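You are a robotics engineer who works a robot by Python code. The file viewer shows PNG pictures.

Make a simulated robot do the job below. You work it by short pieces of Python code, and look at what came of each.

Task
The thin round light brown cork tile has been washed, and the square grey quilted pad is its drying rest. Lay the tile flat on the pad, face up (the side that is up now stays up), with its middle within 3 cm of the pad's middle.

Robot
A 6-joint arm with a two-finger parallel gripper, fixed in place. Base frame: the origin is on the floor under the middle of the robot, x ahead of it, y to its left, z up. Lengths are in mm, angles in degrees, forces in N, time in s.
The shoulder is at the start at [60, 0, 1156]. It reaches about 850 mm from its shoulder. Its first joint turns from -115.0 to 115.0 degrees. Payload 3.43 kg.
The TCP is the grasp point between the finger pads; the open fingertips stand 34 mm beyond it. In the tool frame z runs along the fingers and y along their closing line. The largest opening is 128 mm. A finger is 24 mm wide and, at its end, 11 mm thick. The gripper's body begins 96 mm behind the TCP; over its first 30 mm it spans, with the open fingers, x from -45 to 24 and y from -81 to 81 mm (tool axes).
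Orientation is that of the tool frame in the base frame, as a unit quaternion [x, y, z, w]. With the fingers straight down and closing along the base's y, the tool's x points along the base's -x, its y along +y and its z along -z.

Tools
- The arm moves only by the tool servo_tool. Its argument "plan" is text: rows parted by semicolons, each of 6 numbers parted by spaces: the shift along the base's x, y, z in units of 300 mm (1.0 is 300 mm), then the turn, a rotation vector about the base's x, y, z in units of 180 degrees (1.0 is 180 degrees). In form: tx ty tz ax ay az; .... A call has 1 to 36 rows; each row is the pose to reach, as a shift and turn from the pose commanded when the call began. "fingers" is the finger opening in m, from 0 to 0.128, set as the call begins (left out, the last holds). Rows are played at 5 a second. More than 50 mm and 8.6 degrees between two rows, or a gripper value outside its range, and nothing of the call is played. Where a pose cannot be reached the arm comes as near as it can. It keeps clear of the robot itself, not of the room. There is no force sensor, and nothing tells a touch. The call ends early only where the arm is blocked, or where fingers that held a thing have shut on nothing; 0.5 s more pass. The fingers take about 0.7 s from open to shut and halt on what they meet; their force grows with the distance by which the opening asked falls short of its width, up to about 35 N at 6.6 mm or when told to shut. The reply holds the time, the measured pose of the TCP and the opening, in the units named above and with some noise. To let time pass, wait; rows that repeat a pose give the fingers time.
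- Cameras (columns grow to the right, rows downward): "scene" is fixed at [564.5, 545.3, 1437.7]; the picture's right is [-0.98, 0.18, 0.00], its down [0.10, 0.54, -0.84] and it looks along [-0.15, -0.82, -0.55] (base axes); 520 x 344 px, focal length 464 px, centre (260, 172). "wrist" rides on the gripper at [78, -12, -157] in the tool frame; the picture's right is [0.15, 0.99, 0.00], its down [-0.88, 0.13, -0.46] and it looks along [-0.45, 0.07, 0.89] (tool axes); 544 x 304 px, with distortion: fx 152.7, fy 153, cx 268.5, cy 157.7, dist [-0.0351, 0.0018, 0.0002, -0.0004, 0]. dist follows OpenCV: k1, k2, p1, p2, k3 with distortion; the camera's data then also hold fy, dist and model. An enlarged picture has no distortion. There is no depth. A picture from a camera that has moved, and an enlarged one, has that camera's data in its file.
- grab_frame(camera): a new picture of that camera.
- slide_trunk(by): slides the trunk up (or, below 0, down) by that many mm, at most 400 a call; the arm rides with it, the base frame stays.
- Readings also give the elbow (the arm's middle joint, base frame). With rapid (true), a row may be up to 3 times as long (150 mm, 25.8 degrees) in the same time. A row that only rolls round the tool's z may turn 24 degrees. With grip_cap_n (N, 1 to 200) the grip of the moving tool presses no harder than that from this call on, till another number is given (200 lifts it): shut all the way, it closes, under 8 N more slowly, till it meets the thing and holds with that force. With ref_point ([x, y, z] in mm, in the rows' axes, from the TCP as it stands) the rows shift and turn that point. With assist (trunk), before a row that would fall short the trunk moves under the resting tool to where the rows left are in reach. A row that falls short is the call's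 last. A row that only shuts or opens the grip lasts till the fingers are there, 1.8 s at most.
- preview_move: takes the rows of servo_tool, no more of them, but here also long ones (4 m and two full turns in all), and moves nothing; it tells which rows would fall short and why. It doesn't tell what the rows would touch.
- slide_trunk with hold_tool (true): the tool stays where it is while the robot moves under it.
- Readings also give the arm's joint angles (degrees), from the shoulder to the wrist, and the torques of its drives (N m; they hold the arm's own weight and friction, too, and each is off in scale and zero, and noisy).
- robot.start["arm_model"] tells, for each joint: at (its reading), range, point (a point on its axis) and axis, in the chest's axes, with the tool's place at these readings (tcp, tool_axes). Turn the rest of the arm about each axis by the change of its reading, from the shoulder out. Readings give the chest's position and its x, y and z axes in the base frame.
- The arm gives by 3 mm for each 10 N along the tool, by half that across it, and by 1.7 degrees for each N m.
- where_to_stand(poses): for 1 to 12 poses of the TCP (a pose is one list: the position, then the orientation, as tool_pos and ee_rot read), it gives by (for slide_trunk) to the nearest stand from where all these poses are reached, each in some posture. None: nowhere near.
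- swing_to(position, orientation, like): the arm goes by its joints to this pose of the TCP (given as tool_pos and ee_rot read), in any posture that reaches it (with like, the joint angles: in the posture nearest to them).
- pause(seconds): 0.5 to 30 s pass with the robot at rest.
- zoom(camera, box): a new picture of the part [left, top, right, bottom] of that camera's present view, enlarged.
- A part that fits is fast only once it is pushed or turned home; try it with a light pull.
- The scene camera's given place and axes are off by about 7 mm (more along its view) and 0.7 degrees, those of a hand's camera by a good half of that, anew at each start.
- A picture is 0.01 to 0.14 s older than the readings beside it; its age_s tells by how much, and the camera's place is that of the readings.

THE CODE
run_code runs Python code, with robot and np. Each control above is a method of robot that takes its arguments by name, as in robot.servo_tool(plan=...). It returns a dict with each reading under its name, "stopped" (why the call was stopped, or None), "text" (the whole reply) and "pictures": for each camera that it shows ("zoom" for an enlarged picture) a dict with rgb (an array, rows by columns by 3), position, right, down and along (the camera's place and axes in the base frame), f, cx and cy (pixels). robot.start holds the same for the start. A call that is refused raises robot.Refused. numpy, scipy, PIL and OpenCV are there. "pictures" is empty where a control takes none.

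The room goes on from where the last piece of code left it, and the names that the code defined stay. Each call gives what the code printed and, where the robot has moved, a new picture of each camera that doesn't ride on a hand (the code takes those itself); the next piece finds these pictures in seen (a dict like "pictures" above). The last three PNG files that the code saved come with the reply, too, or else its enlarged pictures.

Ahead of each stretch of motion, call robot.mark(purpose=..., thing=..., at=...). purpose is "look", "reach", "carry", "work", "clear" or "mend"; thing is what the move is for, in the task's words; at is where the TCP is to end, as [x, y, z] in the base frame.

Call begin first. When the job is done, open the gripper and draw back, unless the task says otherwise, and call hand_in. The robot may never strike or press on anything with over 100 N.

Request:
begin()

```text
The code runs in /workdir/runs/start0.
clock: 0.0
tool_pos: [328.0, -298.8, 1180.1]
ee_rot: [-0.001, 1.0, 0.001, 0.0]
gripper_width: 128.0
joint angles: [48.2, 11.9, 0.0, 86.2, 0.0, 81.8, -48.3]
joint torques: [-0.31, -9.57, -0.74, -6.84, 0.11, -0.04, 0.05]
elbow: [127.2, -68.8, 1437.8]
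trunk travel left (down, up): [-836.0, 154.0]
chest position: [-0.3, 0.5, 1155.8]
chest axes: [[1.0, 0.0, 0.0], [0.0, 1.0, 0.0], [0.0, 0.0, 1.0]]
at 0 s; pictures: scene
```

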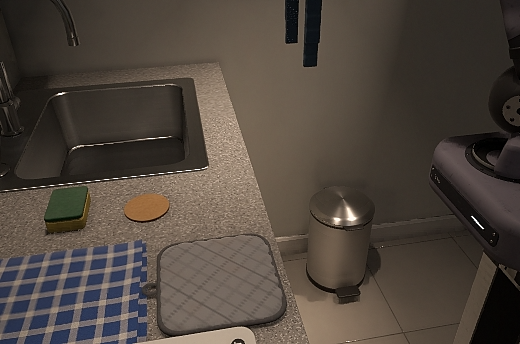

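```python
print(robot.start.keys())
for k,v in robot.start.items():
    if k!='pictures': print(k,v)
from PIL import Image
for c in ['scene','wrist']:
    r=robot.grab_frame(camera=c)
    p=r['pictures'][c]
    print({k:v for k,v in p.items() if k!='rgb'})
    Image.fromarray(p['rgb']).resize((p['rgb'].shape[1]*2,p['rgb'].shape[0]*2),Image.LANCZOS).save(c+'.png')
z=robot.zoom(camera='scene',box=[100,160,300,300])
Image.fromarray(z['pictures']['zoom']['rgb']).save('z.png')
print({k:v for k,v in z['pictures']['zoom'].items() if k!='rgb'})
```

```text
dict_keys(['stopped', 'text', 'clock', 'tool_pos', 'ee_rot', 'gripper_width', 'joint angles', 'joint torques', 'elbow', 'trunk travel left (down, up)', 'chest position', 'chest axes', 'pictures', 'arm_model'])
stopped None
text clock: 0.0
tool_pos: [328.0, -298.8, 1180.1]
ee_rot: [-0.001, 1.0, 0.001, 0.0]
gripper_width: 128.0
joint angles: [48.2, 11.9, 0.0, 86.2, 0.0, 81.8, -48.3]
joint torques: [-0.31, -9.57, -0.74, -6.84, 0.11, -0.04, 0.05]
elbow: [127.2, -68.8, 1437.8]
trunk travel left (down, up): [-836.0, 154.0]
chest position: [-0.3, 0.5, 1155.8]
chest axes: [[1.0, 0.0, 0.0], [0.0, 1.0, 0.0], [0.0, 0.0, 1.0]]
clock 0.0
tool_pos [328.0, -298.8, 1180.1]
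ee_rot [-0.001, 1.0, 0.001, 0.0]
gripper_width 128.0
joint angles [48.2, 11.9, 0.0, 86.2, 0.0, 81.8, -48.3]
joint torques [-0.31, -9.57, -0.74, -6.84, 0.11, -0.04, 0.05]
elbow [127.2, -68.8, 1437.8]
trunk travel left (down, up) [-836.0, 154.0]
chest position [-0.3, 0.5, 1155.8]
chest axes [[1.0, 0.0, 0.0], [0.0, 1.0, 0.0], [0.0, 0.0, 1.0]]
arm_model {'at': [48.24, 11.94, 0.0, 86.22, 0.03, 81.83, -48.3], 'range': [[-112.0, 112.0], [-18.0, 155.0], [0.0, 0.0], [2.0, 147.0], [-164.0, 164.0], [-115.0, 115.0], [-172.0, 172.0]], 'point': [[60.0, 0.0, -100.0], [60.0, 0.0, 0.0], [72.3, -13.7, 87.2], [123.7, -71.4, 283.3], [190.9, -146.7, 304.2], [326.8, -298.8, 275.0], [326.8, -298.8, 205.0]], 'axis': [[0.0, 0.0, -1.0], [0.746, 0.666, 0.0], [0.0, 0.0, 0.0], [0.746, 0.666, 0.0], [0.6592, -0.7384, -0.1418], [0.746, 0.6659, 0.0006], [0.0006, 0.0002, -1.0]], 'slides': [False, False, False, False, False, False, False], 'tcp': [326.9, -298.8, 24.0], 'tool_axes': [[-1.0, -0.0009, -0.0006], [-0.0009, 1.0, 0.0002], [0.0006, 0.0002, -1.0]]}
{'position': array([ 564.5,  545.3, 1437.7]), 'right': array([-0.9841,  0.1777,  0.    ]), 'down': array([ 0.097 ,  0.5371, -0.8379]), 'along': array([-0.1489, -0.8246, -0.5458]), 'f': 464.3, 'cx': 260.0, 'cy': 172.0, 'age_s': 0.095}
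{'position': array([ 250. , -310.1, 1337. ]), 'right': array([-0.1451,  0.9894, -0.    ]), 'down': array([0.8802, 0.1292, 0.4565]), 'along': array([ 0.4517,  0.0663, -0.8897]), 'f': 152.7, 'cx': 268.5, 'cy': 157.7, 'fy': 153.0, 'dist': array([-0.0351,  0.0018,  0.0002, -0.0004,  0.    ]), 'model': 'radial', 'age_s': 0.041}
{'position': array([ 564.5,  545.3, 1437.7]), 'right': array([-0.9841,  0.1777,  0.    ]), 'down': array([ 0.097 ,  0.5371, -0.8379]), 'along': array([-0.1489, -0.8246, -0.5458]), 'f': 1140.8, 'cx': 407.4, 'cy': 29.5, 'age_s': 0.095}
at 0 s; pictures: scene.png, wrist.png, z.png
```

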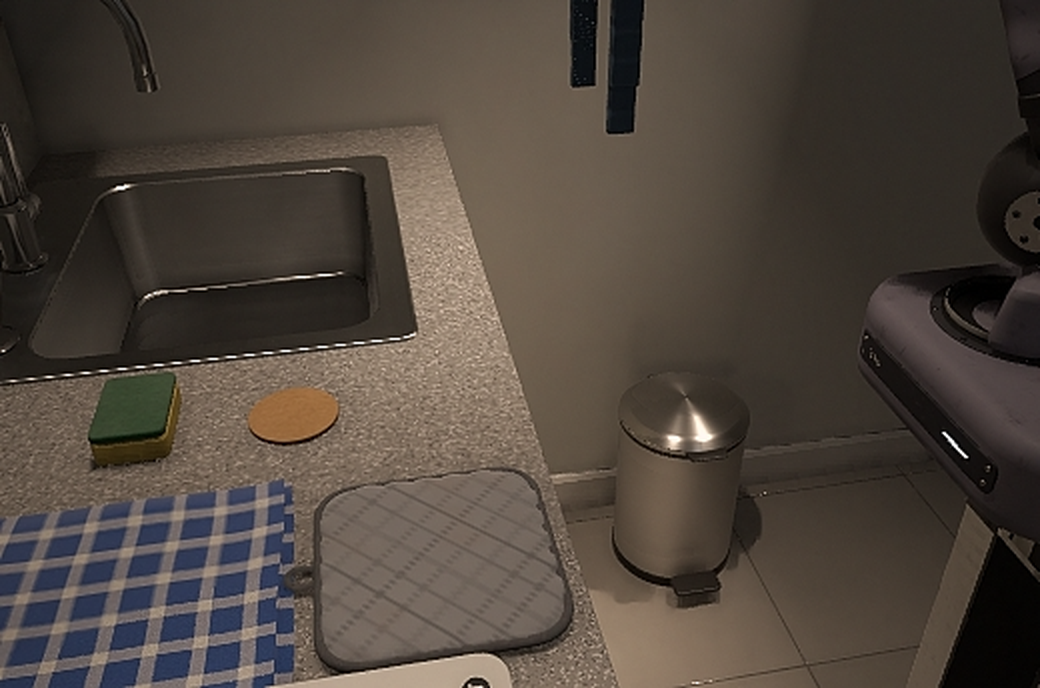

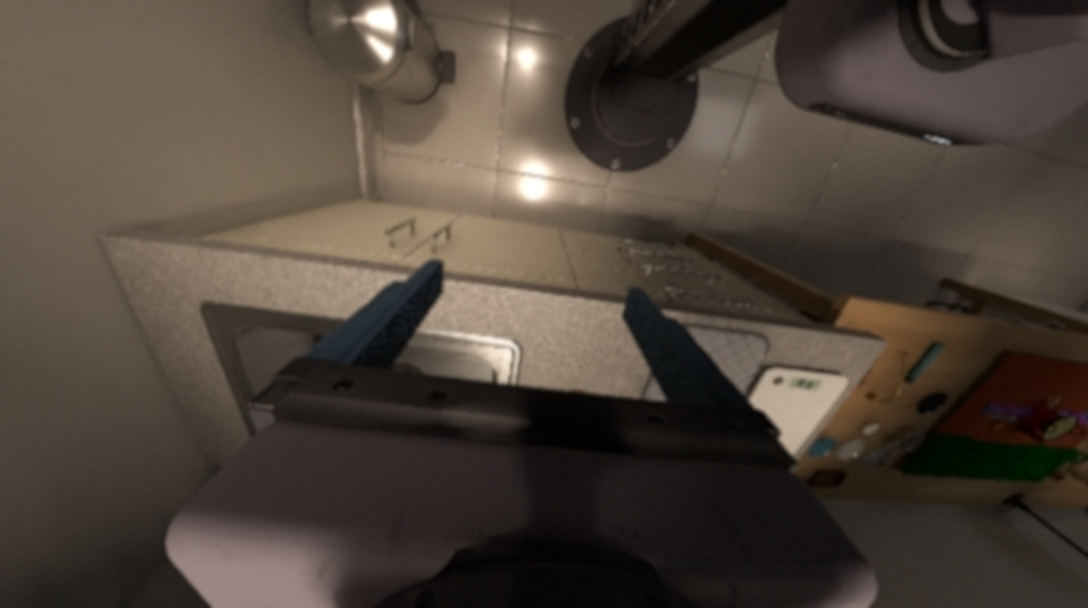

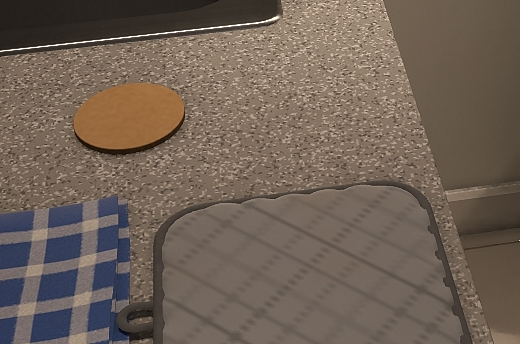

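```python
import cv2
def zoom(cam,box,name,scale=2):
    z=robot.zoom(camera=cam,box=box)['pictures']['zoom']
    im=Image.fromarray(z['rgb']); im.resize((im.width*scale,im.height*scale),Image.LANCZOS).save(name)
    print(name,z['rgb'].shape,{k:v for k,v in z.items() if k!='rgb'})
    return z
def ray(p,u,v):
    if 'dist' in p and p.get('dist') is not None:
        K=np.array([[p['f'],0,p['cx']],[0,p.get('fy',p['f']),p['cy']],[0,0,1]])
        x,y=cv2.undistortPointsIter(np.array([[[u,v]]],float),K,np.array(p['dist']),None,None,(3,100,1e-9))[0,0]
    else:
        x=(u-p['cx'])/p['f']; y=(v-p['cy'])/p.get('fy',p['f'])
    d=np.array(p['along'])+x*np.array(p['right'])+y*np.array(p['down'])
    return np.array(p['position'],float),d/np.linalg.norm(d)
def onz(p,u,v,z):
    o,d=ray(p,u,v); return o+d*(z-o[2])/d[2]
def tri(rays):
    A=np.zeros((3,3));b=np.zeros(3)
    for o,d in rays:
        M=np.eye(3)-np.outer(d,d);A+=M;b+=M@o
    x=np.linalg.solve(A,b)
    return x,[np.linalg.norm(np.cross(x-o,d)) for o,d in rays]
S0=robot.grab_frame(camera='scene')['pictures']['scene']
W0=robot.grab_frame(camera='wrist')['pictures']['wrist']
zt=zoom('scene',[107,180,187,233],'a.png')
zw=zoom('wrist',[300,130,460,240],'b.png')
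zw2=zoom('wrist',[200,120,340,210],'c.png')
print(tri([ray(S0,219,62),ray(W0,51.5,117.5)]))
print(tri([ray(S0,207,168),ray(W0,259,171)]))
print(tri([ray(S0,193,78),ray(W0,101.5,152)]))
print(tri([ray(S0,251,328),ray(W0,381.5,184)]))
```

```text
a.png (344, 520, 3) {'position': array([ 564.5,  545.3, 1437.7]), 'right': array([-0.9841,  0.1777,  0.    ]), 'down': array([ 0.097 ,  0.5371, -0.8379]), 'along': array([-0.1489, -0.8246, -0.5458]), 'f': 3013.3, 'cx': 993.4, 'cy': -51.9, 'age_s': 0.095}
b.png (307, 544, 3) {'position': array([ 250. , -310.1, 1337. ]), 'right': array([-0.1451,  0.9894, -0.    ]), 'down': array([0.8802, 0.1292, 0.4565]), 'along': array([ 0.4517,  0.0663, -0.8897]), 'f': 399.2, 'cx': -38.1, 'cy': 76.9, 'age_s': 0.041}
c.png (307, 544, 3) {'position': array([ 250. , -310.1, 1337. ]), 'right': array([-0.1451,  0.9894, -0.    ]), 'down': array([0.8802, 0.1292, 0.4565]), 'along': array([ 0.4517,  0.0663, -0.8897]), 'f': 516.2, 'cx': 266.5, 'cy': 128.5, 'age_s': 0.041}
(array([ 432.56695309, -948.15820679,  900.67536062]), [np.float64(1.1650497085091052), np.float64(1.1650497085094076)])
(array([ 526.75770202, -302.07656292,  900.08627451]), [np.float64(0.5380054595146089), np.float64(0.5380054595145701)])
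(array([ 527.34937234, -818.8818599 ,  903.44083142]), [np.float64(0.9768941357164302), np.float64(0.9768941357164633)])
(array([506.56150732, 130.95291592, 911.21499649]), [np.float64(4.417281756184662), np.float64(4.417281756184702)])
at 0 s; pictures: a.png, b.png, c.png
```

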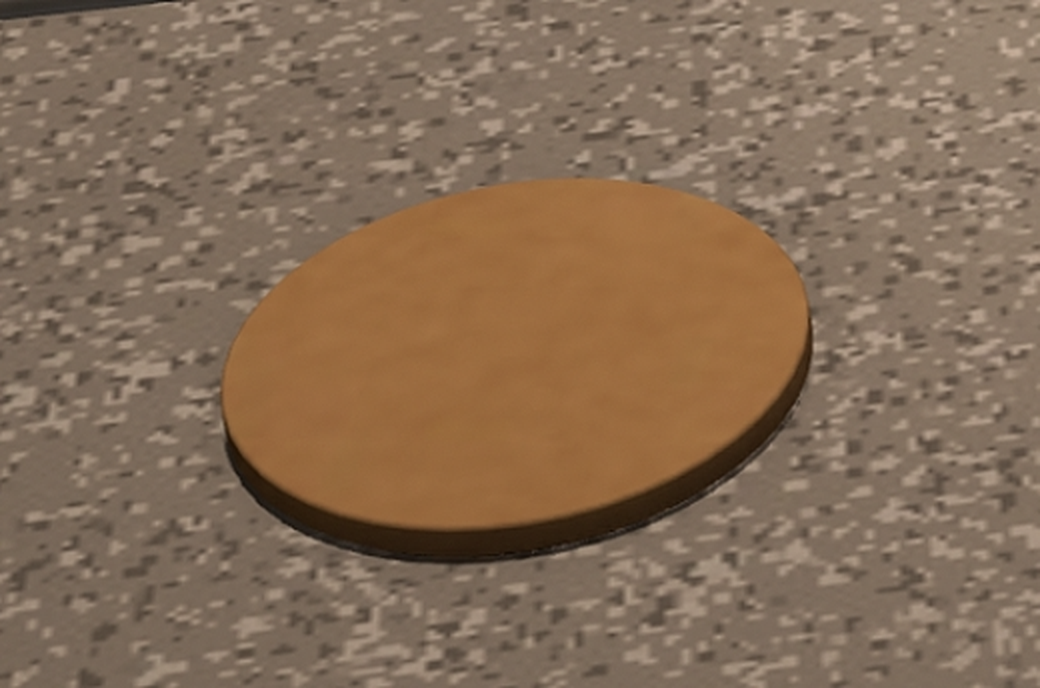

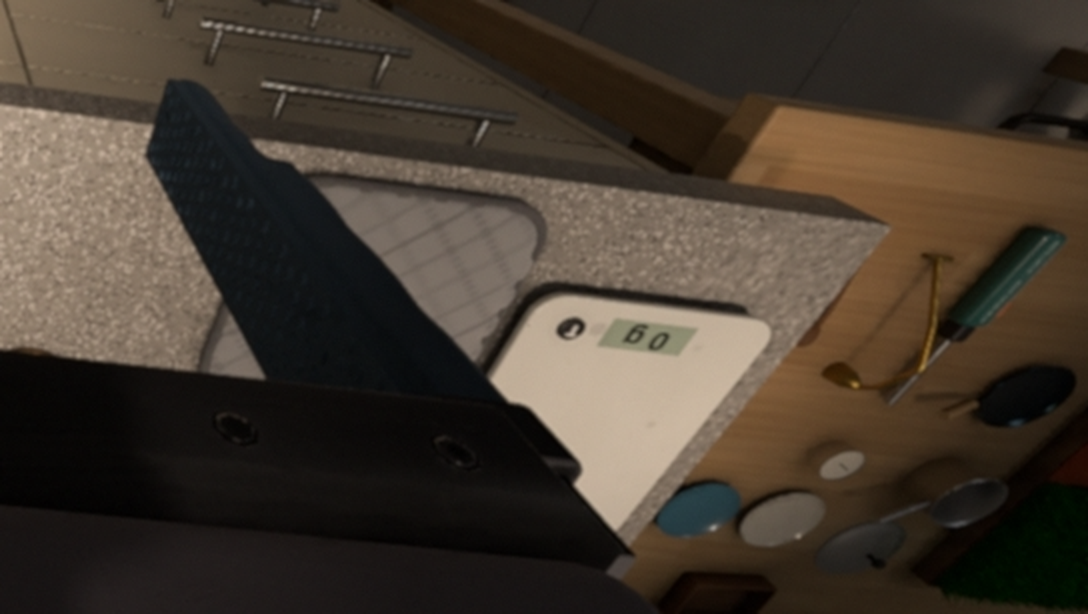

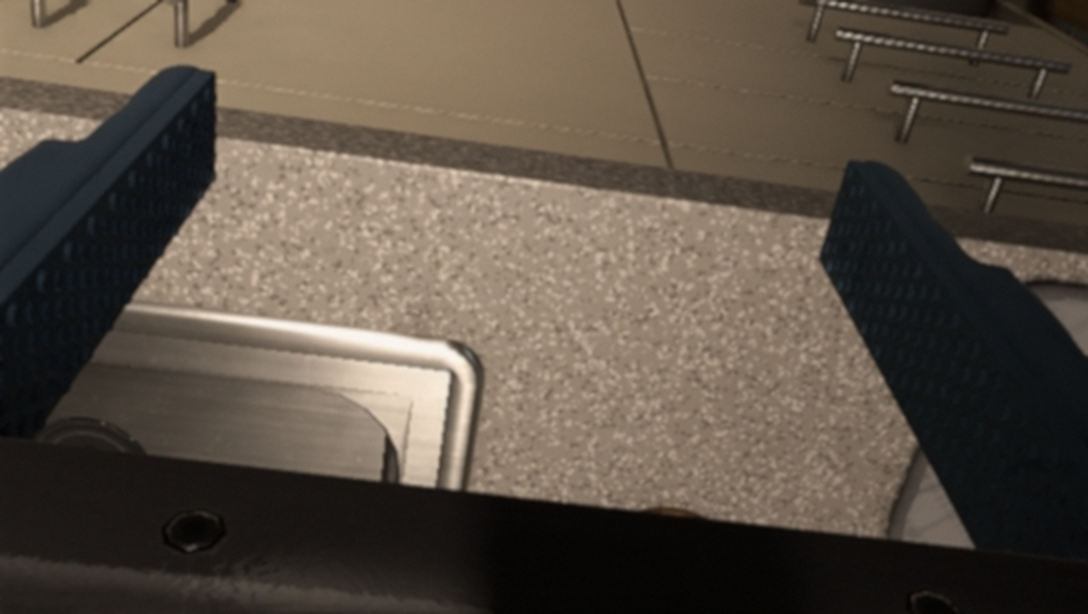

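```python
def fitcircle(P):
    A=np.c_[2*P[:,:2],np.ones(len(P))];b=(P[:,:2]**2).sum(1)
    s=np.linalg.lstsq(A,b,rcond=None)[0];r=np.sqrt(s[2]+s[0]**2+s[1]**2)
    return s[:2],r,np.std(np.linalg.norm(P[:,:2]-s[:2],axis=1))
hsv=cv2.cvtColor(zt['rgb'],cv2.COLOR_RGB2HSV)
m=((hsv[...,1]>120)&(hsv[...,2]>110)).astype(np.uint8)
cs,_=cv2.findContours(m,cv2.RETR_EXTERNAL,cv2.CHAIN_APPROX_NONE)
ct=max(cs,key=cv2.contourArea)[:,0,:]
for z in (900,905,910):
    P=np.array([onz(zt,u,v,z) for u,v in ct]); print(z,fitcircle(P))
# thickness
a=onz(zt,440/2,530/2,905)
o,d=ray(zt,443/2,560/2)
t=np.linalg.norm(a[:2]-o[:2])/np.linalg.norm(d[:2]); print(a,o+d*t)
zp=zoom('scene',[125,220,305,340],'a.png')
for uv in [(157,245),(268,232),(288,316),(160,338),(219,62),(310,343),(90,187),(88,222),(146,240),(147,343),(255,326),(170,337)]:
    print(uv,onz(S0,*uv,903).round(0))
zf=zoom('scene',[250,0,360,73],'b.png')
```

```text
900 (array([ 651.49388158, -186.47566836]), np.float64(41.80570678579935), np.float64(0.2858219291924311))
905 (array([ 650.68493718, -179.67098481]), np.float64(41.41696113965666), np.float64(0.28316410950494186))
910 (array([ 649.87599277, -172.86630127]), np.float64(41.02821549350677), np.float64(0.28050628981745523))
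[ 660.198523   -138.49433854  905.        ] [ 660.51237223 -138.4503412   899.70331102]
a.png (344, 520, 3) {'position': array([ 564.5,  545.3, 1437.7]), 'right': array([-0.9841,  0.1777,  0.    ]), 'down': array([ 0.097 ,  0.5371, -0.8379]), 'along': array([-0.1489, -0.8246, -0.5458]), 'f': 1330.9, 'cx': 389.0, 'cy': -137.6, 'age_s': 0.095}
(157, 245) [631. -70. 903.]
(268, 232) [439. -70. 903.]
(288, 316) [446. 116. 903.]
(160, 338) [626. 121. 903.]
(219, 62) [ 434. -944.  903.]
(310, 343) [427. 165. 903.]
(90, 187) [ 765. -269.  903.]
(88, 222) [ 755. -155.  903.]
(146, 240) [650. -86. 903.]
(147, 343) [644. 126. 903.]
(255, 326) [496. 124. 903.]
(170, 337) [613. 122. 903.]
b.png (344, 520, 3) {'position': array([ 564.5,  545.3, 1437.7]), 'right': array([-0.9841,  0.1777,  0.    ]), 'down': array([ 0.097 ,  0.5371, -0.8379]), 'along': array([-0.1489, -0.8246, -0.5458]), 'f': 2187.7, 'cx': 47.9, 'cy': 810.5, 'age_s': 0.095}
at 0 s; pictures: a.png, b.png
```

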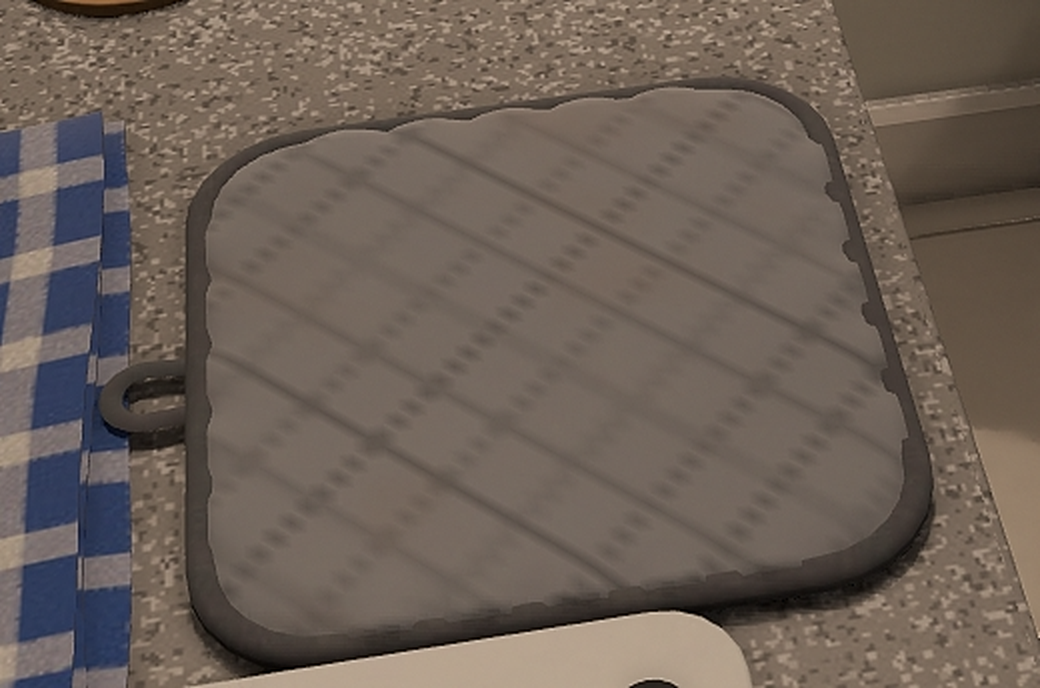

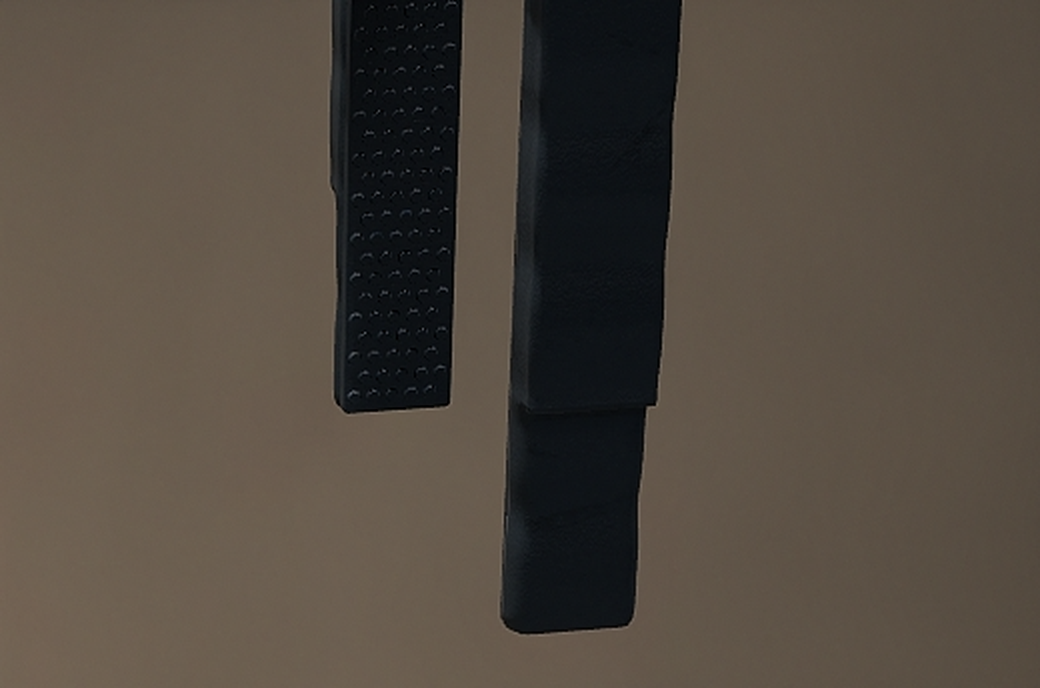

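```python
from scipy.spatial.transform import Rotation as Rot
def proj(p,X):
    d=np.array(X,float)-np.array(p['position']); x=d@p['right']/(d@p['along']); y=d@p['down']/(d@p['along'])
    if p.get('dist') is not None:
        k1,k2,p1,p2,k3=p['dist']; r2=x*x+y*y; s=1+k1*r2+k2*r2**2+k3*r2**3
        x,y=x*s+2*p1*x*y+p2*(r2+2*x*x), y*s+p1*(r2+2*y*y)+2*p2*x*y
    return np.array([p['cx']+p['f']*x,p['cy']+p.get('fy',p['f'])*y])
for X in [(339,-362.8,1146),(315,-362.8,1146),(339,-223.8,1146),(315,-223.8,1146),(339,-234.8,1146)]:
    print(X,proj(zf,X)*2)
for X in [(339,-362.8,1146),(315,-362.8,1146),(339,-234.8,1146),(315,-234.8,1146)]:
    print(X,proj(zw2,X)*2)
Rdown=Rot.from_quat([0,1,0,0])
def ori(yaw,tilt): return Rot.from_euler('z',yaw,degrees=True)*Rot.from_euler('y',-tilt,degrees=True)*Rdown
print(ori(-17,7).as_matrix().round(2))
cmd_p=np.array([327.,-298.8,1180.]); cmd_R=Rdown
def rows(poses):
    return '; '.join(' '.join('%.5f'%x for x in np.r_[(np.array(p)-cmd_p)/300,(R*cmd_R.inv()).as_rotvec()/np.pi]) for p,R in poses)
for t in (0,4,6,8,10):
    r=robot.preview_move(plan=rows([([640,-177,1020],ori(-17,t)),([651,-180,935],ori(-17,t))]))
    print(t,r['text'])
for uv in [(187,400),(500,100),(875,280),(560,618)]:
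    print(onz(zp,uv[0]/2,uv[1]/2,906))
```

```text
(339, -362.8, 1146) [377.13780039 388.69075317]
(315, -362.8, 1146) [485.40775355 382.5732381 ]
(339, -223.8, 1146) [546.81461332 612.88693492]
(315, -223.8, 1146) [669.29603365 604.96055247]
(339, -234.8, 1146) [531.6917647  592.90491817]
(339, -362.8, 1146) [207.97544366 178.74793322]
(315, -362.8, 1146) [208.34165329  63.02958666]
(339, -234.8, 1146) [828.56284846 261.19944733]
(315, -234.8, 1146) [861.84648578 154.66369926]
[[-0.95  0.29  0.12]
 [ 0.29  0.96 -0.04]
 [-0.12  0.   -0.99]]
0 would fall short: row 1, 2 (row 1: the arm is stretched; short by 20.0 mm and 1.0 degrees; no clear posture reaches the last pose from here; it does with the tool turned by [-4.0, -14.0, 0.0] degrees about the base axes; with assist the robot looks for a place from which the rows are in reach)
4 every row is in reach
6 every row is in reach
8 every row is in reach
10 every row is in reach
[630.55037966  35.00682504 906.        ]
[538.51425066 -69.32375343 906.        ]
[443.09540842  24.28024196 906.        ]
[541.5124443  121.64460507 906.        ]
at 0 s; pictures: scene
```

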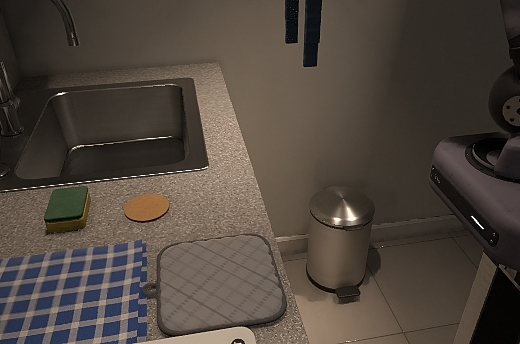

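```python
from scipy.spatial.transform import Slerp
log=[]
def play(poses,**kw):
    global cmd_p,cmd_R
    r=robot.servo_tool(plan=rows(poses),**kw)
    cmd_p=np.array(poses[-1][0],float); cmd_R=poses[-1][1]
    print(r['text']); log.append(r); return r
def line(p,R,n):
    s=(1-np.cos(np.pi*np.arange(1,n+1)/n))/2
    sl=Slerp([0,1],Rot.concatenate([cmd_R,R]))
    return [(cmd_p+(np.array(p)-cmd_p)*t,sl(min(t,1))) for t in s]
Rg=ori(-17,6)
tgt=[628,-181,1025]
ps=line(tgt,Rg,13)
print(robot.preview_move(plan=rows(ps))['text'])
robot.mark(purpose='reach',thing='cork tile',at=[644,-186,936])
r=play(ps,fingers=0.112)
g=robot.grab_frame(camera='wrist'); W1=g['pictures']['wrist']; print(g['text'])
Image.fromarray(W1['rgb']).resize((1088,608),Image.LANCZOS).save('a.png')
z1=zoom('wrist',[190,100,350,190],'b.png')
```

```text
every row is in reach
clock: 3.0
tool_pos: [628.0, -180.1, 1024.6]
ee_rot: [0.147, 0.988, -0.007, 0.05]
gripper_width: 111.9
joint angles: [17.6, 55.8, 0.0, 44.5, 0.0, 73.7, -0.6]
joint torques: [0.34, -17.11, -0.61, -6.85, 0.18, -0.2, 0.02]
elbow: [313.3, -81.4, 1292.8]
joints allow a turn about the tool's z of: [170.0, -170.0]
trunk travel left (down, up): [-836.0, 154.0]
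chest position: [-0.1, 0.5, 1155.8]
chest axes: [[1.0, 0.0, -0.0002], [0.0, 1.0, 0.0], [0.0002, 0.0, 1.0]]
taken
b.png (307, 544, 3) {'position': array([ 535. , -164.3, 1173.5]), 'right': array([ 0.1492,  0.9886, -0.0164]), 'down': array([ 0.831 , -0.1164,  0.544 ]), 'along': array([ 0.536 , -0.0948, -0.839 ]), 'f': 511.1, 'cx': 266.5, 'cy': 196.9, 'age_s': 0.028}
at 3 s; pictures: scene, a.png, b.png
```

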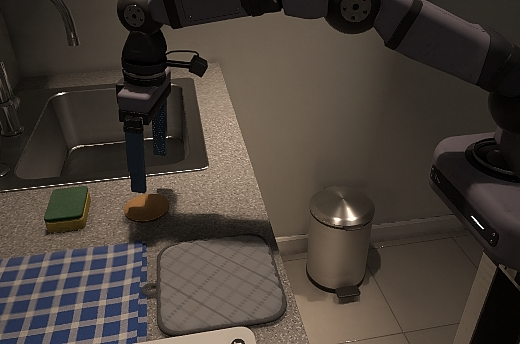

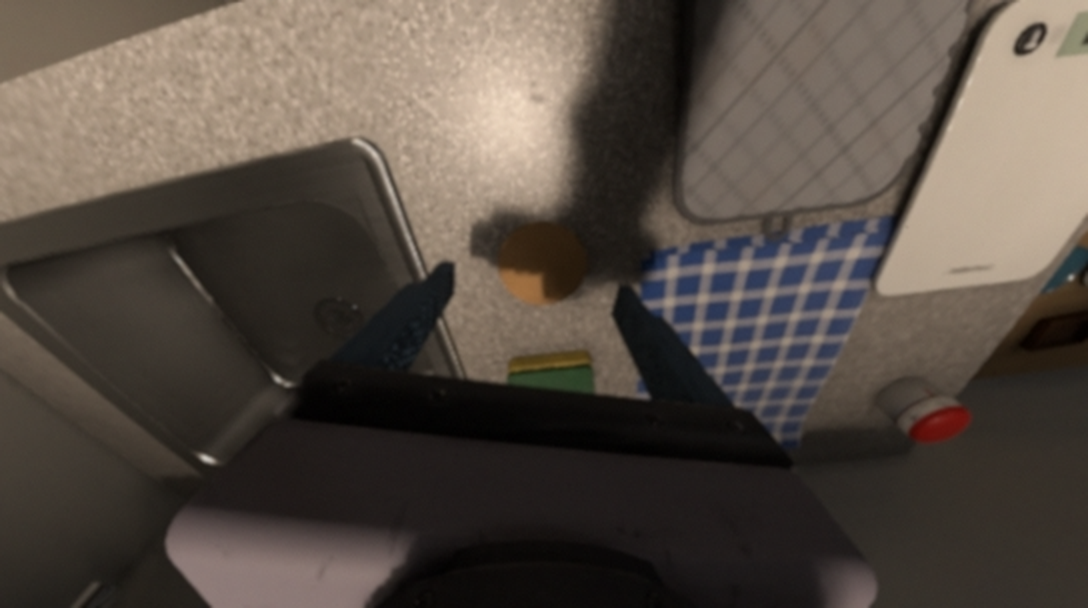

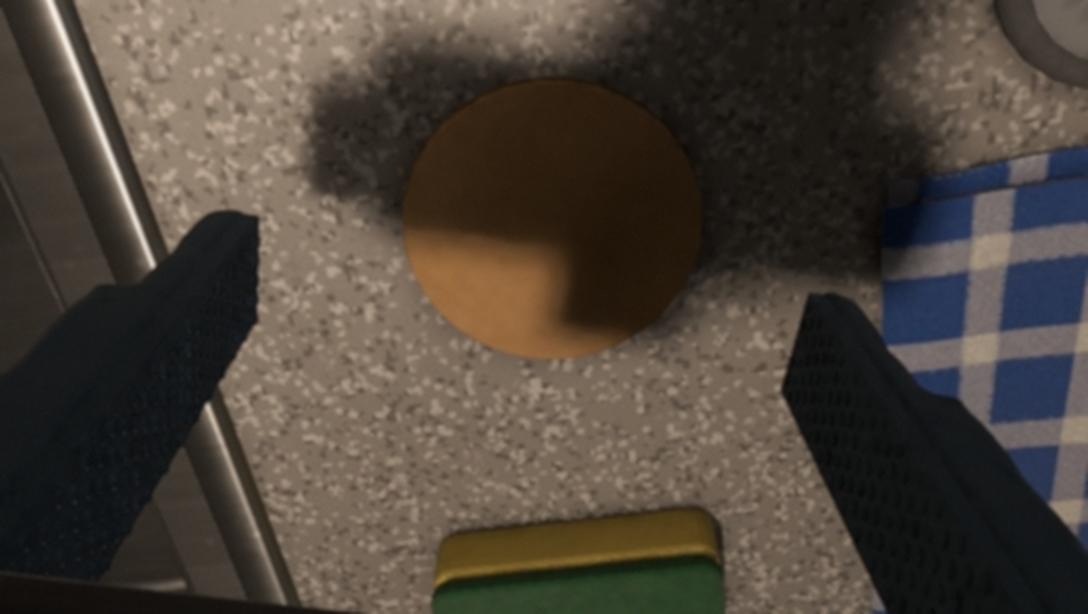

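```python
def tilecont(z):
    im=cv2.GaussianBlur(z['rgb'],(0,0),1).astype(float)
    s=(im[...,0]-im[...,2])/(im[...,0]+1)
    m=((s>0.5)&(im[...,0]>1.35*im[...,1])&(im[...,0]>20)).astype(np.uint8)
    m=cv2.morphologyEx(m,cv2.MORPH_OPEN,np.ones((5,5)))
    cs,_=cv2.findContours(m,cv2.RETR_EXTERNAL,cv2.CHAIN_APPROX_NONE)
    return max(cs,key=cv2.contourArea)[:,0,:]
c1=tilecont(z1)
for z in (900,905,910):
    print(z,fitcircle(np.array([onz(z1,u,v,z) for u,v in c1])))
def meas(n=10):
    rs=[robot.grab_frame(camera='wrist') for _ in range(n)]
    return rs
rs=meas(); print(rs[0].keys())
print(np.array([r['pictures']['wrist']['position'] for r in rs]))
def tips(p,R,w): return [np.array(p)+R.apply([x,y,34]) for y in (-w/2,w/2) for x in (-12,12)]
P1=np.array(r['tool_pos']);R1=Rot.from_quat(r['ee_rot'])
zs1=zoom('scene',[85,140,215,226],'a.png')
for X in tips(P1,R1,112): print(X.round(1),(proj(z1,X)*2).round(),(proj(zs1,X)*2).round())
z1b=zoom('wrist',[170,0,370,113],'b.png')
z1c=zoom('wrist',[310,0,520,125],'c.png')
```

```text
900 (array([ 653.81259632, -181.46159313]), np.float64(42.78600875432613), np.float64(0.28953976064537396))
905 (array([ 651.6405196 , -181.14785285]), np.float64(42.00381481000311), np.float64(0.2842465291893231))
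910 (array([ 649.46844289, -180.83411257]), np.float64(41.22162086568578), np.float64(0.27895329773326927))
dict_keys(['stopped', 'text', 'taken', 'pictures'])
[[ 535.  -164.3 1173.5]
 [ 535.  -164.3 1173.5]
 [ 535.  -164.3 1173.5]
 [ 535.  -164.3 1173.5]
 [ 535.  -164.3 1173.5]
 [ 535.  -164.3 1173.5]
 [ 535.  -164.3 1173.5]
 [ 535.  -164.3 1173.5]
 [ 535.  -164.3 1173.5]
 [ 535.  -164.3 1173.5]]
a.png (344, 520, 3) {'position': array([ 564.5,  545.3, 1437.7]), 'right': array([-0.9841,  0.1777,  0.    ]), 'down': array([ 0.097 ,  0.5371, -0.8379]), 'along': array([-0.1489, -0.8246, -0.5458]), 'f': 1857.0, 'cx': 700.0, 'cy': 128.0, 'age_s': 0.082}
[ 626.4 -238.1  991.9] [256. 324.] [555.  82.]
[ 603.6 -231.2  989.5] [259. 211.] [655.  97.]
[ 659. -131.  992.] [791. 396.] [394. 347.]
[ 636.2 -124.   989.6] [822. 291.] [505. 364.]
b.png (307, 544, 3) {'position': array([ 535. , -164.3, 1173.5]), 'right': array([ 0.1492,  0.9886, -0.0164]), 'down': array([ 0.831 , -0.1164,  0.544 ]), 'along': array([ 0.536 , -0.0948, -0.839 ]), 'f': 384.6, 'cx': 267.4, 'cy': 419.7, 'age_s': 0.028}
c.png (307, 544, 3) {'position': array([ 535. , -164.3, 1173.5]), 'right': array([ 0.1492,  0.9886, -0.0164]), 'down': array([ 0.831 , -0.1164,  0.544 ]), 'along': array([ 0.536 , -0.0948, -0.839 ]), 'f': 314.9, 'cx': -70.7, 'cy': 374.8, 'age_s': 0.028}
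at 3 s; pictures: a.png, b.png, c.png
```

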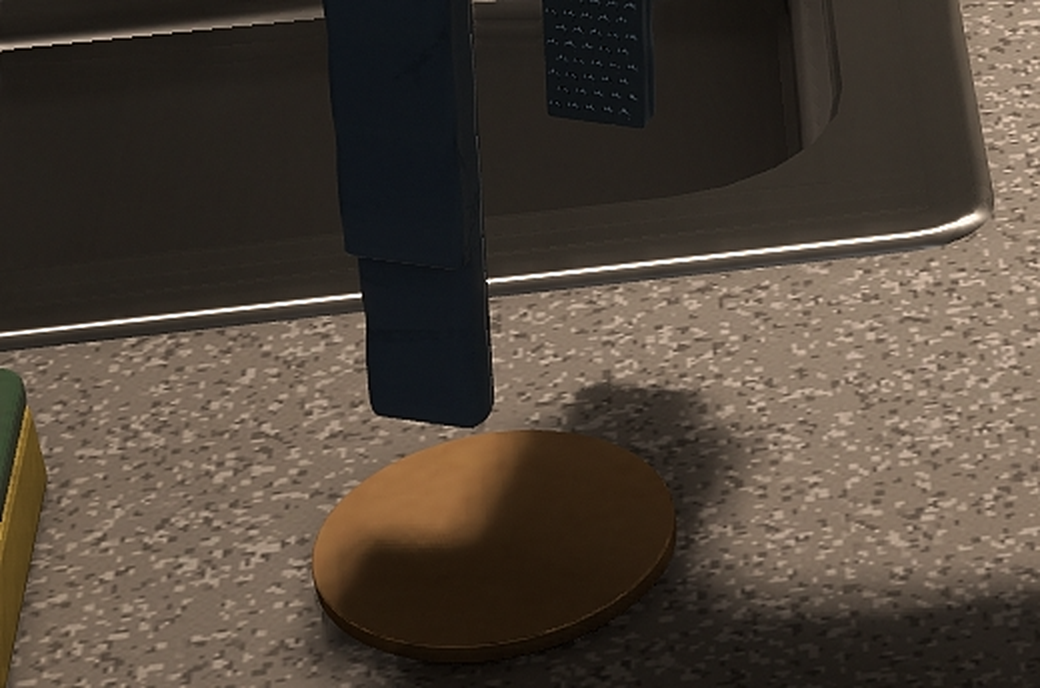

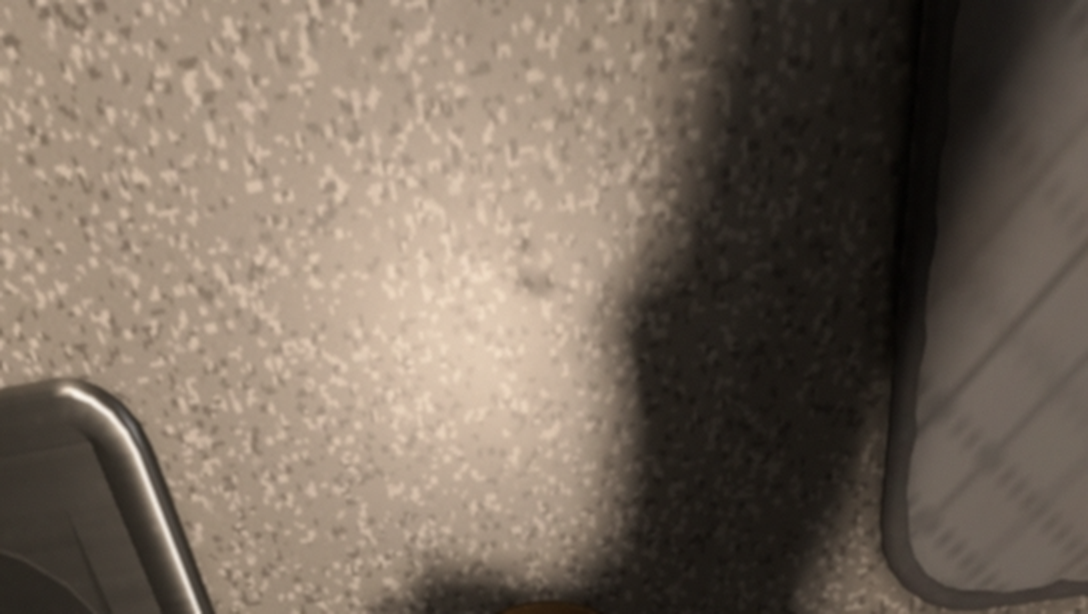

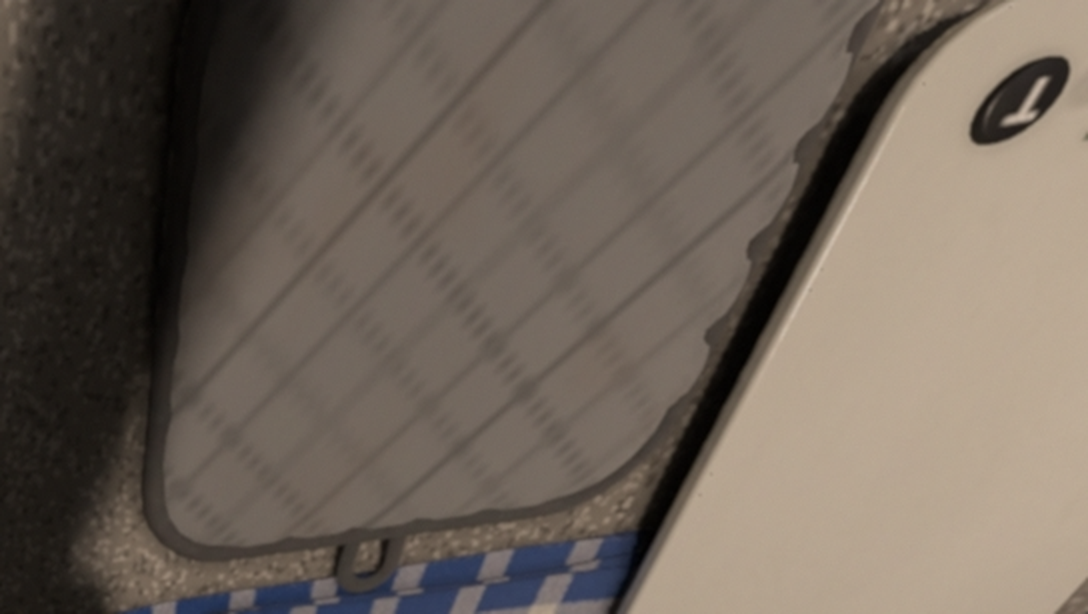

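```python
def projN(p,X):
    d=X-np.array(p['position']); a=d@p['along']
    return np.stack([p['cx']+p['f']*(d@p['right'])/a,p['cy']+p['f']*(d@p['down'])/a],-1)
x0,x1,y0,y1,res=430,780,-320,-50,0.5
gx,gy=np.meshgrid(np.arange(x0,x1,res),np.arange(y0,y1,res))
def rect(p,z=900,blur=1.0):
    uv=projN(p,np.stack([gx,gy,np.full_like(gx,z)],-1)).astype(np.float32)
    g=np.log(cv2.cvtColor(p['rgb'],cv2.COLOR_RGB2GRAY).astype(np.float32)+5)
    im=cv2.remap(g,uv[...,0],uv[...,1],cv2.INTER_CUBIC)
    h,w=g.shape; ok=(uv[...,0]>2)&(uv[...,0]<w-3)&(uv[...,1]>2)&(uv[...,1]<h-3)
    im=cv2.GaussianBlur(im,(0,0),blur/res)-cv2.GaussianBlur(im,(0,0),4/res)
    return np.clip(im,-.15,.15),ok
def match(pa,pb,half=30,sr=36,step=40,th=0.55,z=900):
    A,oa=rect(pa,z);B,ob=rect(pb,z);out=[]
    for i in range(half+sr,A.shape[0]-half-sr,step):
        for j in range(half+sr,A.shape[1]-half-sr,step):
            if not oa[i-half:i+half,j-half:j+half].all() or not ob[i-half:i+half,j-half:j+half].all(): continue
            c=cv2.matchTemplate(B[i-half-sr:i+half+sr,j-half-sr:j+half+sr],A[i-half:i+half,j-half:j+half],cv2.TM_CCOEFF_NORMED)
            _,mx,_,(u,v)=cv2.minMaxLoc(c)
            if mx<th or u in(0,2*sr) or v in (0,2*sr): continue
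            c2=c.copy(); c2[max(0,v-8):v+9,max(0,u-8):u+9]=0
            if c2.max()>0.7*mx: continue
            du=u-sr+0.5*(c[v,u-1]-c[v,u+1])/(c[v,u-1]-2*c[v,u]+c[v,u+1]); dv=v-sr+0.5*(c[v-1,u]-c[v+1,u])/(c[v-1,u]-2*c[v,u]+c[v+1,u])
            Xa=np.array([gx[i,j],gy[i,j],z]);Xb=Xa+[du*res,dv*res,0]
            out.append((projN(pa,Xa),projN(pb,Xb),Xa,Xb-Xa,mx))
    return out
zs=[robot.zoom(camera='scene',box=b)['pictures']['zoom'] for b in ([165,165,275,238],[80,175,180,241])]
M=[]
for na,pa,nb,pb in [('s',zs[0],'w1',z1b),('s',zt,'w1',z1),('s',zs[1],'w1',z1),('s',zs[0],'w0',zw2),('w1',z1b,'w0',zw2)]:
    o=match(pa,pb); print(na,nb,len(o))
    for q in o[::3]: print('  ',q[2][:2],q[3][:2].round(1),round(q[4],2))
    M.append((na,pa,nb,pb,o))
zfa=zoom('scene',[125,135,185,175],'a.png')
zfb=zoom('wrist',[205,120,255,155],'b.png')
zfc=zoom('wrist',[290,132,340,167],'c.png')
for X in tips(P1,R1,112): print(X.round(1),(proj(zfa,X)*2).round(),(proj(zfb,X)*2).round(),(proj(zfc,X)*2).round())
```

```text
s w1 53
   [ 483. -287.] [0.2 0.2] 0.83
   [ 483. -267.] [0.4 0.4] 0.96
   [ 543. -267.] [ 0.5 -1.1] 0.97
   [ 503. -247.] [0.5 0.1] 0.97
   [ 563. -247.] [ 0.7 -1.3] 0.95
   [ 503. -227.] [0.6 0.5] 0.96
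   [ 563. -227.] [ 0.8 -1.1] 0.96
   [ 503. -207.] [0.8 0.6] 0.95
   [ 563. -207.] [ 0.9 -0.8] 0.96
   [ 503. -187.] [0.9 0.7] 0.91
   [ 563. -187.] [ 1.  -0.7] 0.95
   [ 503. -167.] [0.8 0.9] 0.86
   [ 563. -167.] [ 1.1 -0.4] 0.94
   [ 523. -147.] [1.1 0.6] 0.83
   [ 583. -147.] [ 1.3 -0.6] 0.92
   [ 543. -127.] [1.2 0.4] 0.94
   [ 503. -107.] [1.3 1.4] 0.95
   [ 563. -107.] [1.4 0.1] 0.97
s w1 14
   [ 703. -267.] [ 2.1 -5.5] 0.87
   [ 683. -247.] [ 2.  -4.3] 0.96
   [ 663. -227.] [ 1.8 -3.7] 0.77
   [ 623. -207.] [ 1.4 -2. ] 0.6
   [ 703. -187.] [ 2.4 -4. ] 0.74
s w1 34
   [ 703. -267.] [ 2.2 -5.1] 0.82
   [ 623. -247.] [ 1.5 -2.6] 0.92
   [ 743. -247.] [ 2.7 -5.6] 0.95
   [ 703. -227.] [ 2.1 -4.4] 0.97
   [ 623. -207.] [ 1.4 -2. ] 0.67
   [ 723. -207.] [ 2.5 -4.5] 0.97
   [ 723. -187.] [ 2.5 -4.3] 0.96
   [ 723. -167.] [ 2.6 -3.9] 0.96
   [ 703. -147.] [ 2.7 -3.3] 0.88
   [ 623. -127.] [ 1.7 -1.1] 0.89
   [ 723. -127.] [ 2.7 -3.7] 0.67
   [ 643. -107.] [ 2.  -1.5] 0.85
s w0 60
   [ 483. -287.] [1.4 2.7] 0.61
   [ 463. -267.] [1.6 3.3] 0.94
   [ 523. -267.] [1.4 1.6] 0.93
   [ 583. -267.] [ 1.2 -0.1] 0.93
   [ 503. -247.] [1.5 2.2] 0.94
   [ 563. -247.] [1.4 0.7] 0.93
   [ 483. -227.] [1.9 2.8] 0.93
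   [ 543. -227.] [1.5 1.2] 0.94
   [ 463. -207.] [2.1 3.4] 0.95
   [ 523. -207.] [1.7 1.9] 0.93
   [ 583. -207.] [1.6 0.2] 0.9
   [ 503. -187.] [2.  2.4] 0.95
   [ 563. -187.] [1.8 0.8] 0.94
   [ 483. -167.] [2.2 2.8] 0.94
   [ 543. -167.] [1.9 1.4] 0.92
   [ 483. -147.] [2.5 2.8] 0.82
   [ 543. -147.] [2.  1.5] 0.75
   [ 503. -127.] [2.5 2.3] 0.63
   [ 563. -127.] [2.1 1. ] 0.82
   [ 543. -107.] [2.3 1.5] 0.93
w1 w0 51
   [ 483. -287.] [1.2 2.4] 0.68
   [ 483. -267.] [1.2 2.4] 0.97
   [ 543. -267.] [0.8 2.2] 0.97
   [ 503. -247.] [1.1 2.1] 0.98
   [ 563. -247.] [0.7 2. ] 0.97
   [ 523. -227.] [1.  1.9] 0.97
   [ 583. -227.] [0.7 1.7] 0.88
   [ 523. -207.] [1.  1.7] 0.96
   [ 583. -207.] [0.6 1.6] 0.87
   [ 523. -187.] [1.1 1.6] 0.93
   [ 583. -187.] [0.6 1.4] 0.84
   [ 523. -167.] [1.2 1.6] 0.67
   [ 583. -167.] [0.7 1.2] 0.83
   [ 583. -147.] [0.6 1. ] 0.72
   [ 543. -127.] [1.  1.2] 0.73
   [ 523. -107.] [1.2 0.8] 0.66
   [ 583. -107.] [0.8 0.8] 0.96
a.png (344, 520, 3) {'position': array([ 564.5,  545.3, 1437.7]), 'right': array([-0.9841,  0.1777,  0.    ]), 'down': array([ 0.097 ,  0.5371, -0.8379]), 'along': array([-0.1489, -0.8246, -0.5458]), 'f': 3992.6, 'cx': 1163.0, 'cy': 318.2, 'age_s': 0.082}
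b.png (307, 544, 3) {'position': array([ 535. , -164.3, 1173.5]), 'right': array([ 0.1492,  0.9886, -0.0164]), 'down': array([ 0.831 , -0.1164,  0.544 ]), 'along': array([ 0.536 , -0.0948, -0.839 ]), 'f': 1331.4, 'cx': 609.9, 'cy': 330.7, 'age_s': 0.028}
c.png (307, 544, 3) {'position': array([ 535. , -164.3, 1173.5]), 'right': array([ 0.1492,  0.9886, -0.0164]), 'down': array([ 0.831 , -0.1164,  0.544 ]), 'along': array([ 0.536 , -0.0948, -0.839 ]), 'f': 1327.8, 'cx': -135.5, 'cy': 225.5, 'age_s': 0.028}
[ 626.4 -238.1  991.9] [510. 262.] [499. 480.] [-989.  270.]
[ 603.6 -231.2  989.5] [723. 294.] [507. 185.] [-982.  -24.]
[ 659. -131.  992.] [163. 833.] [1892.  667.] [400. 457.]
[ 636.2 -124.   989.6] [401. 869.] [1973.  393.] [481. 183.]
at 3 s; pictures: a.png, b.png, c.png
```

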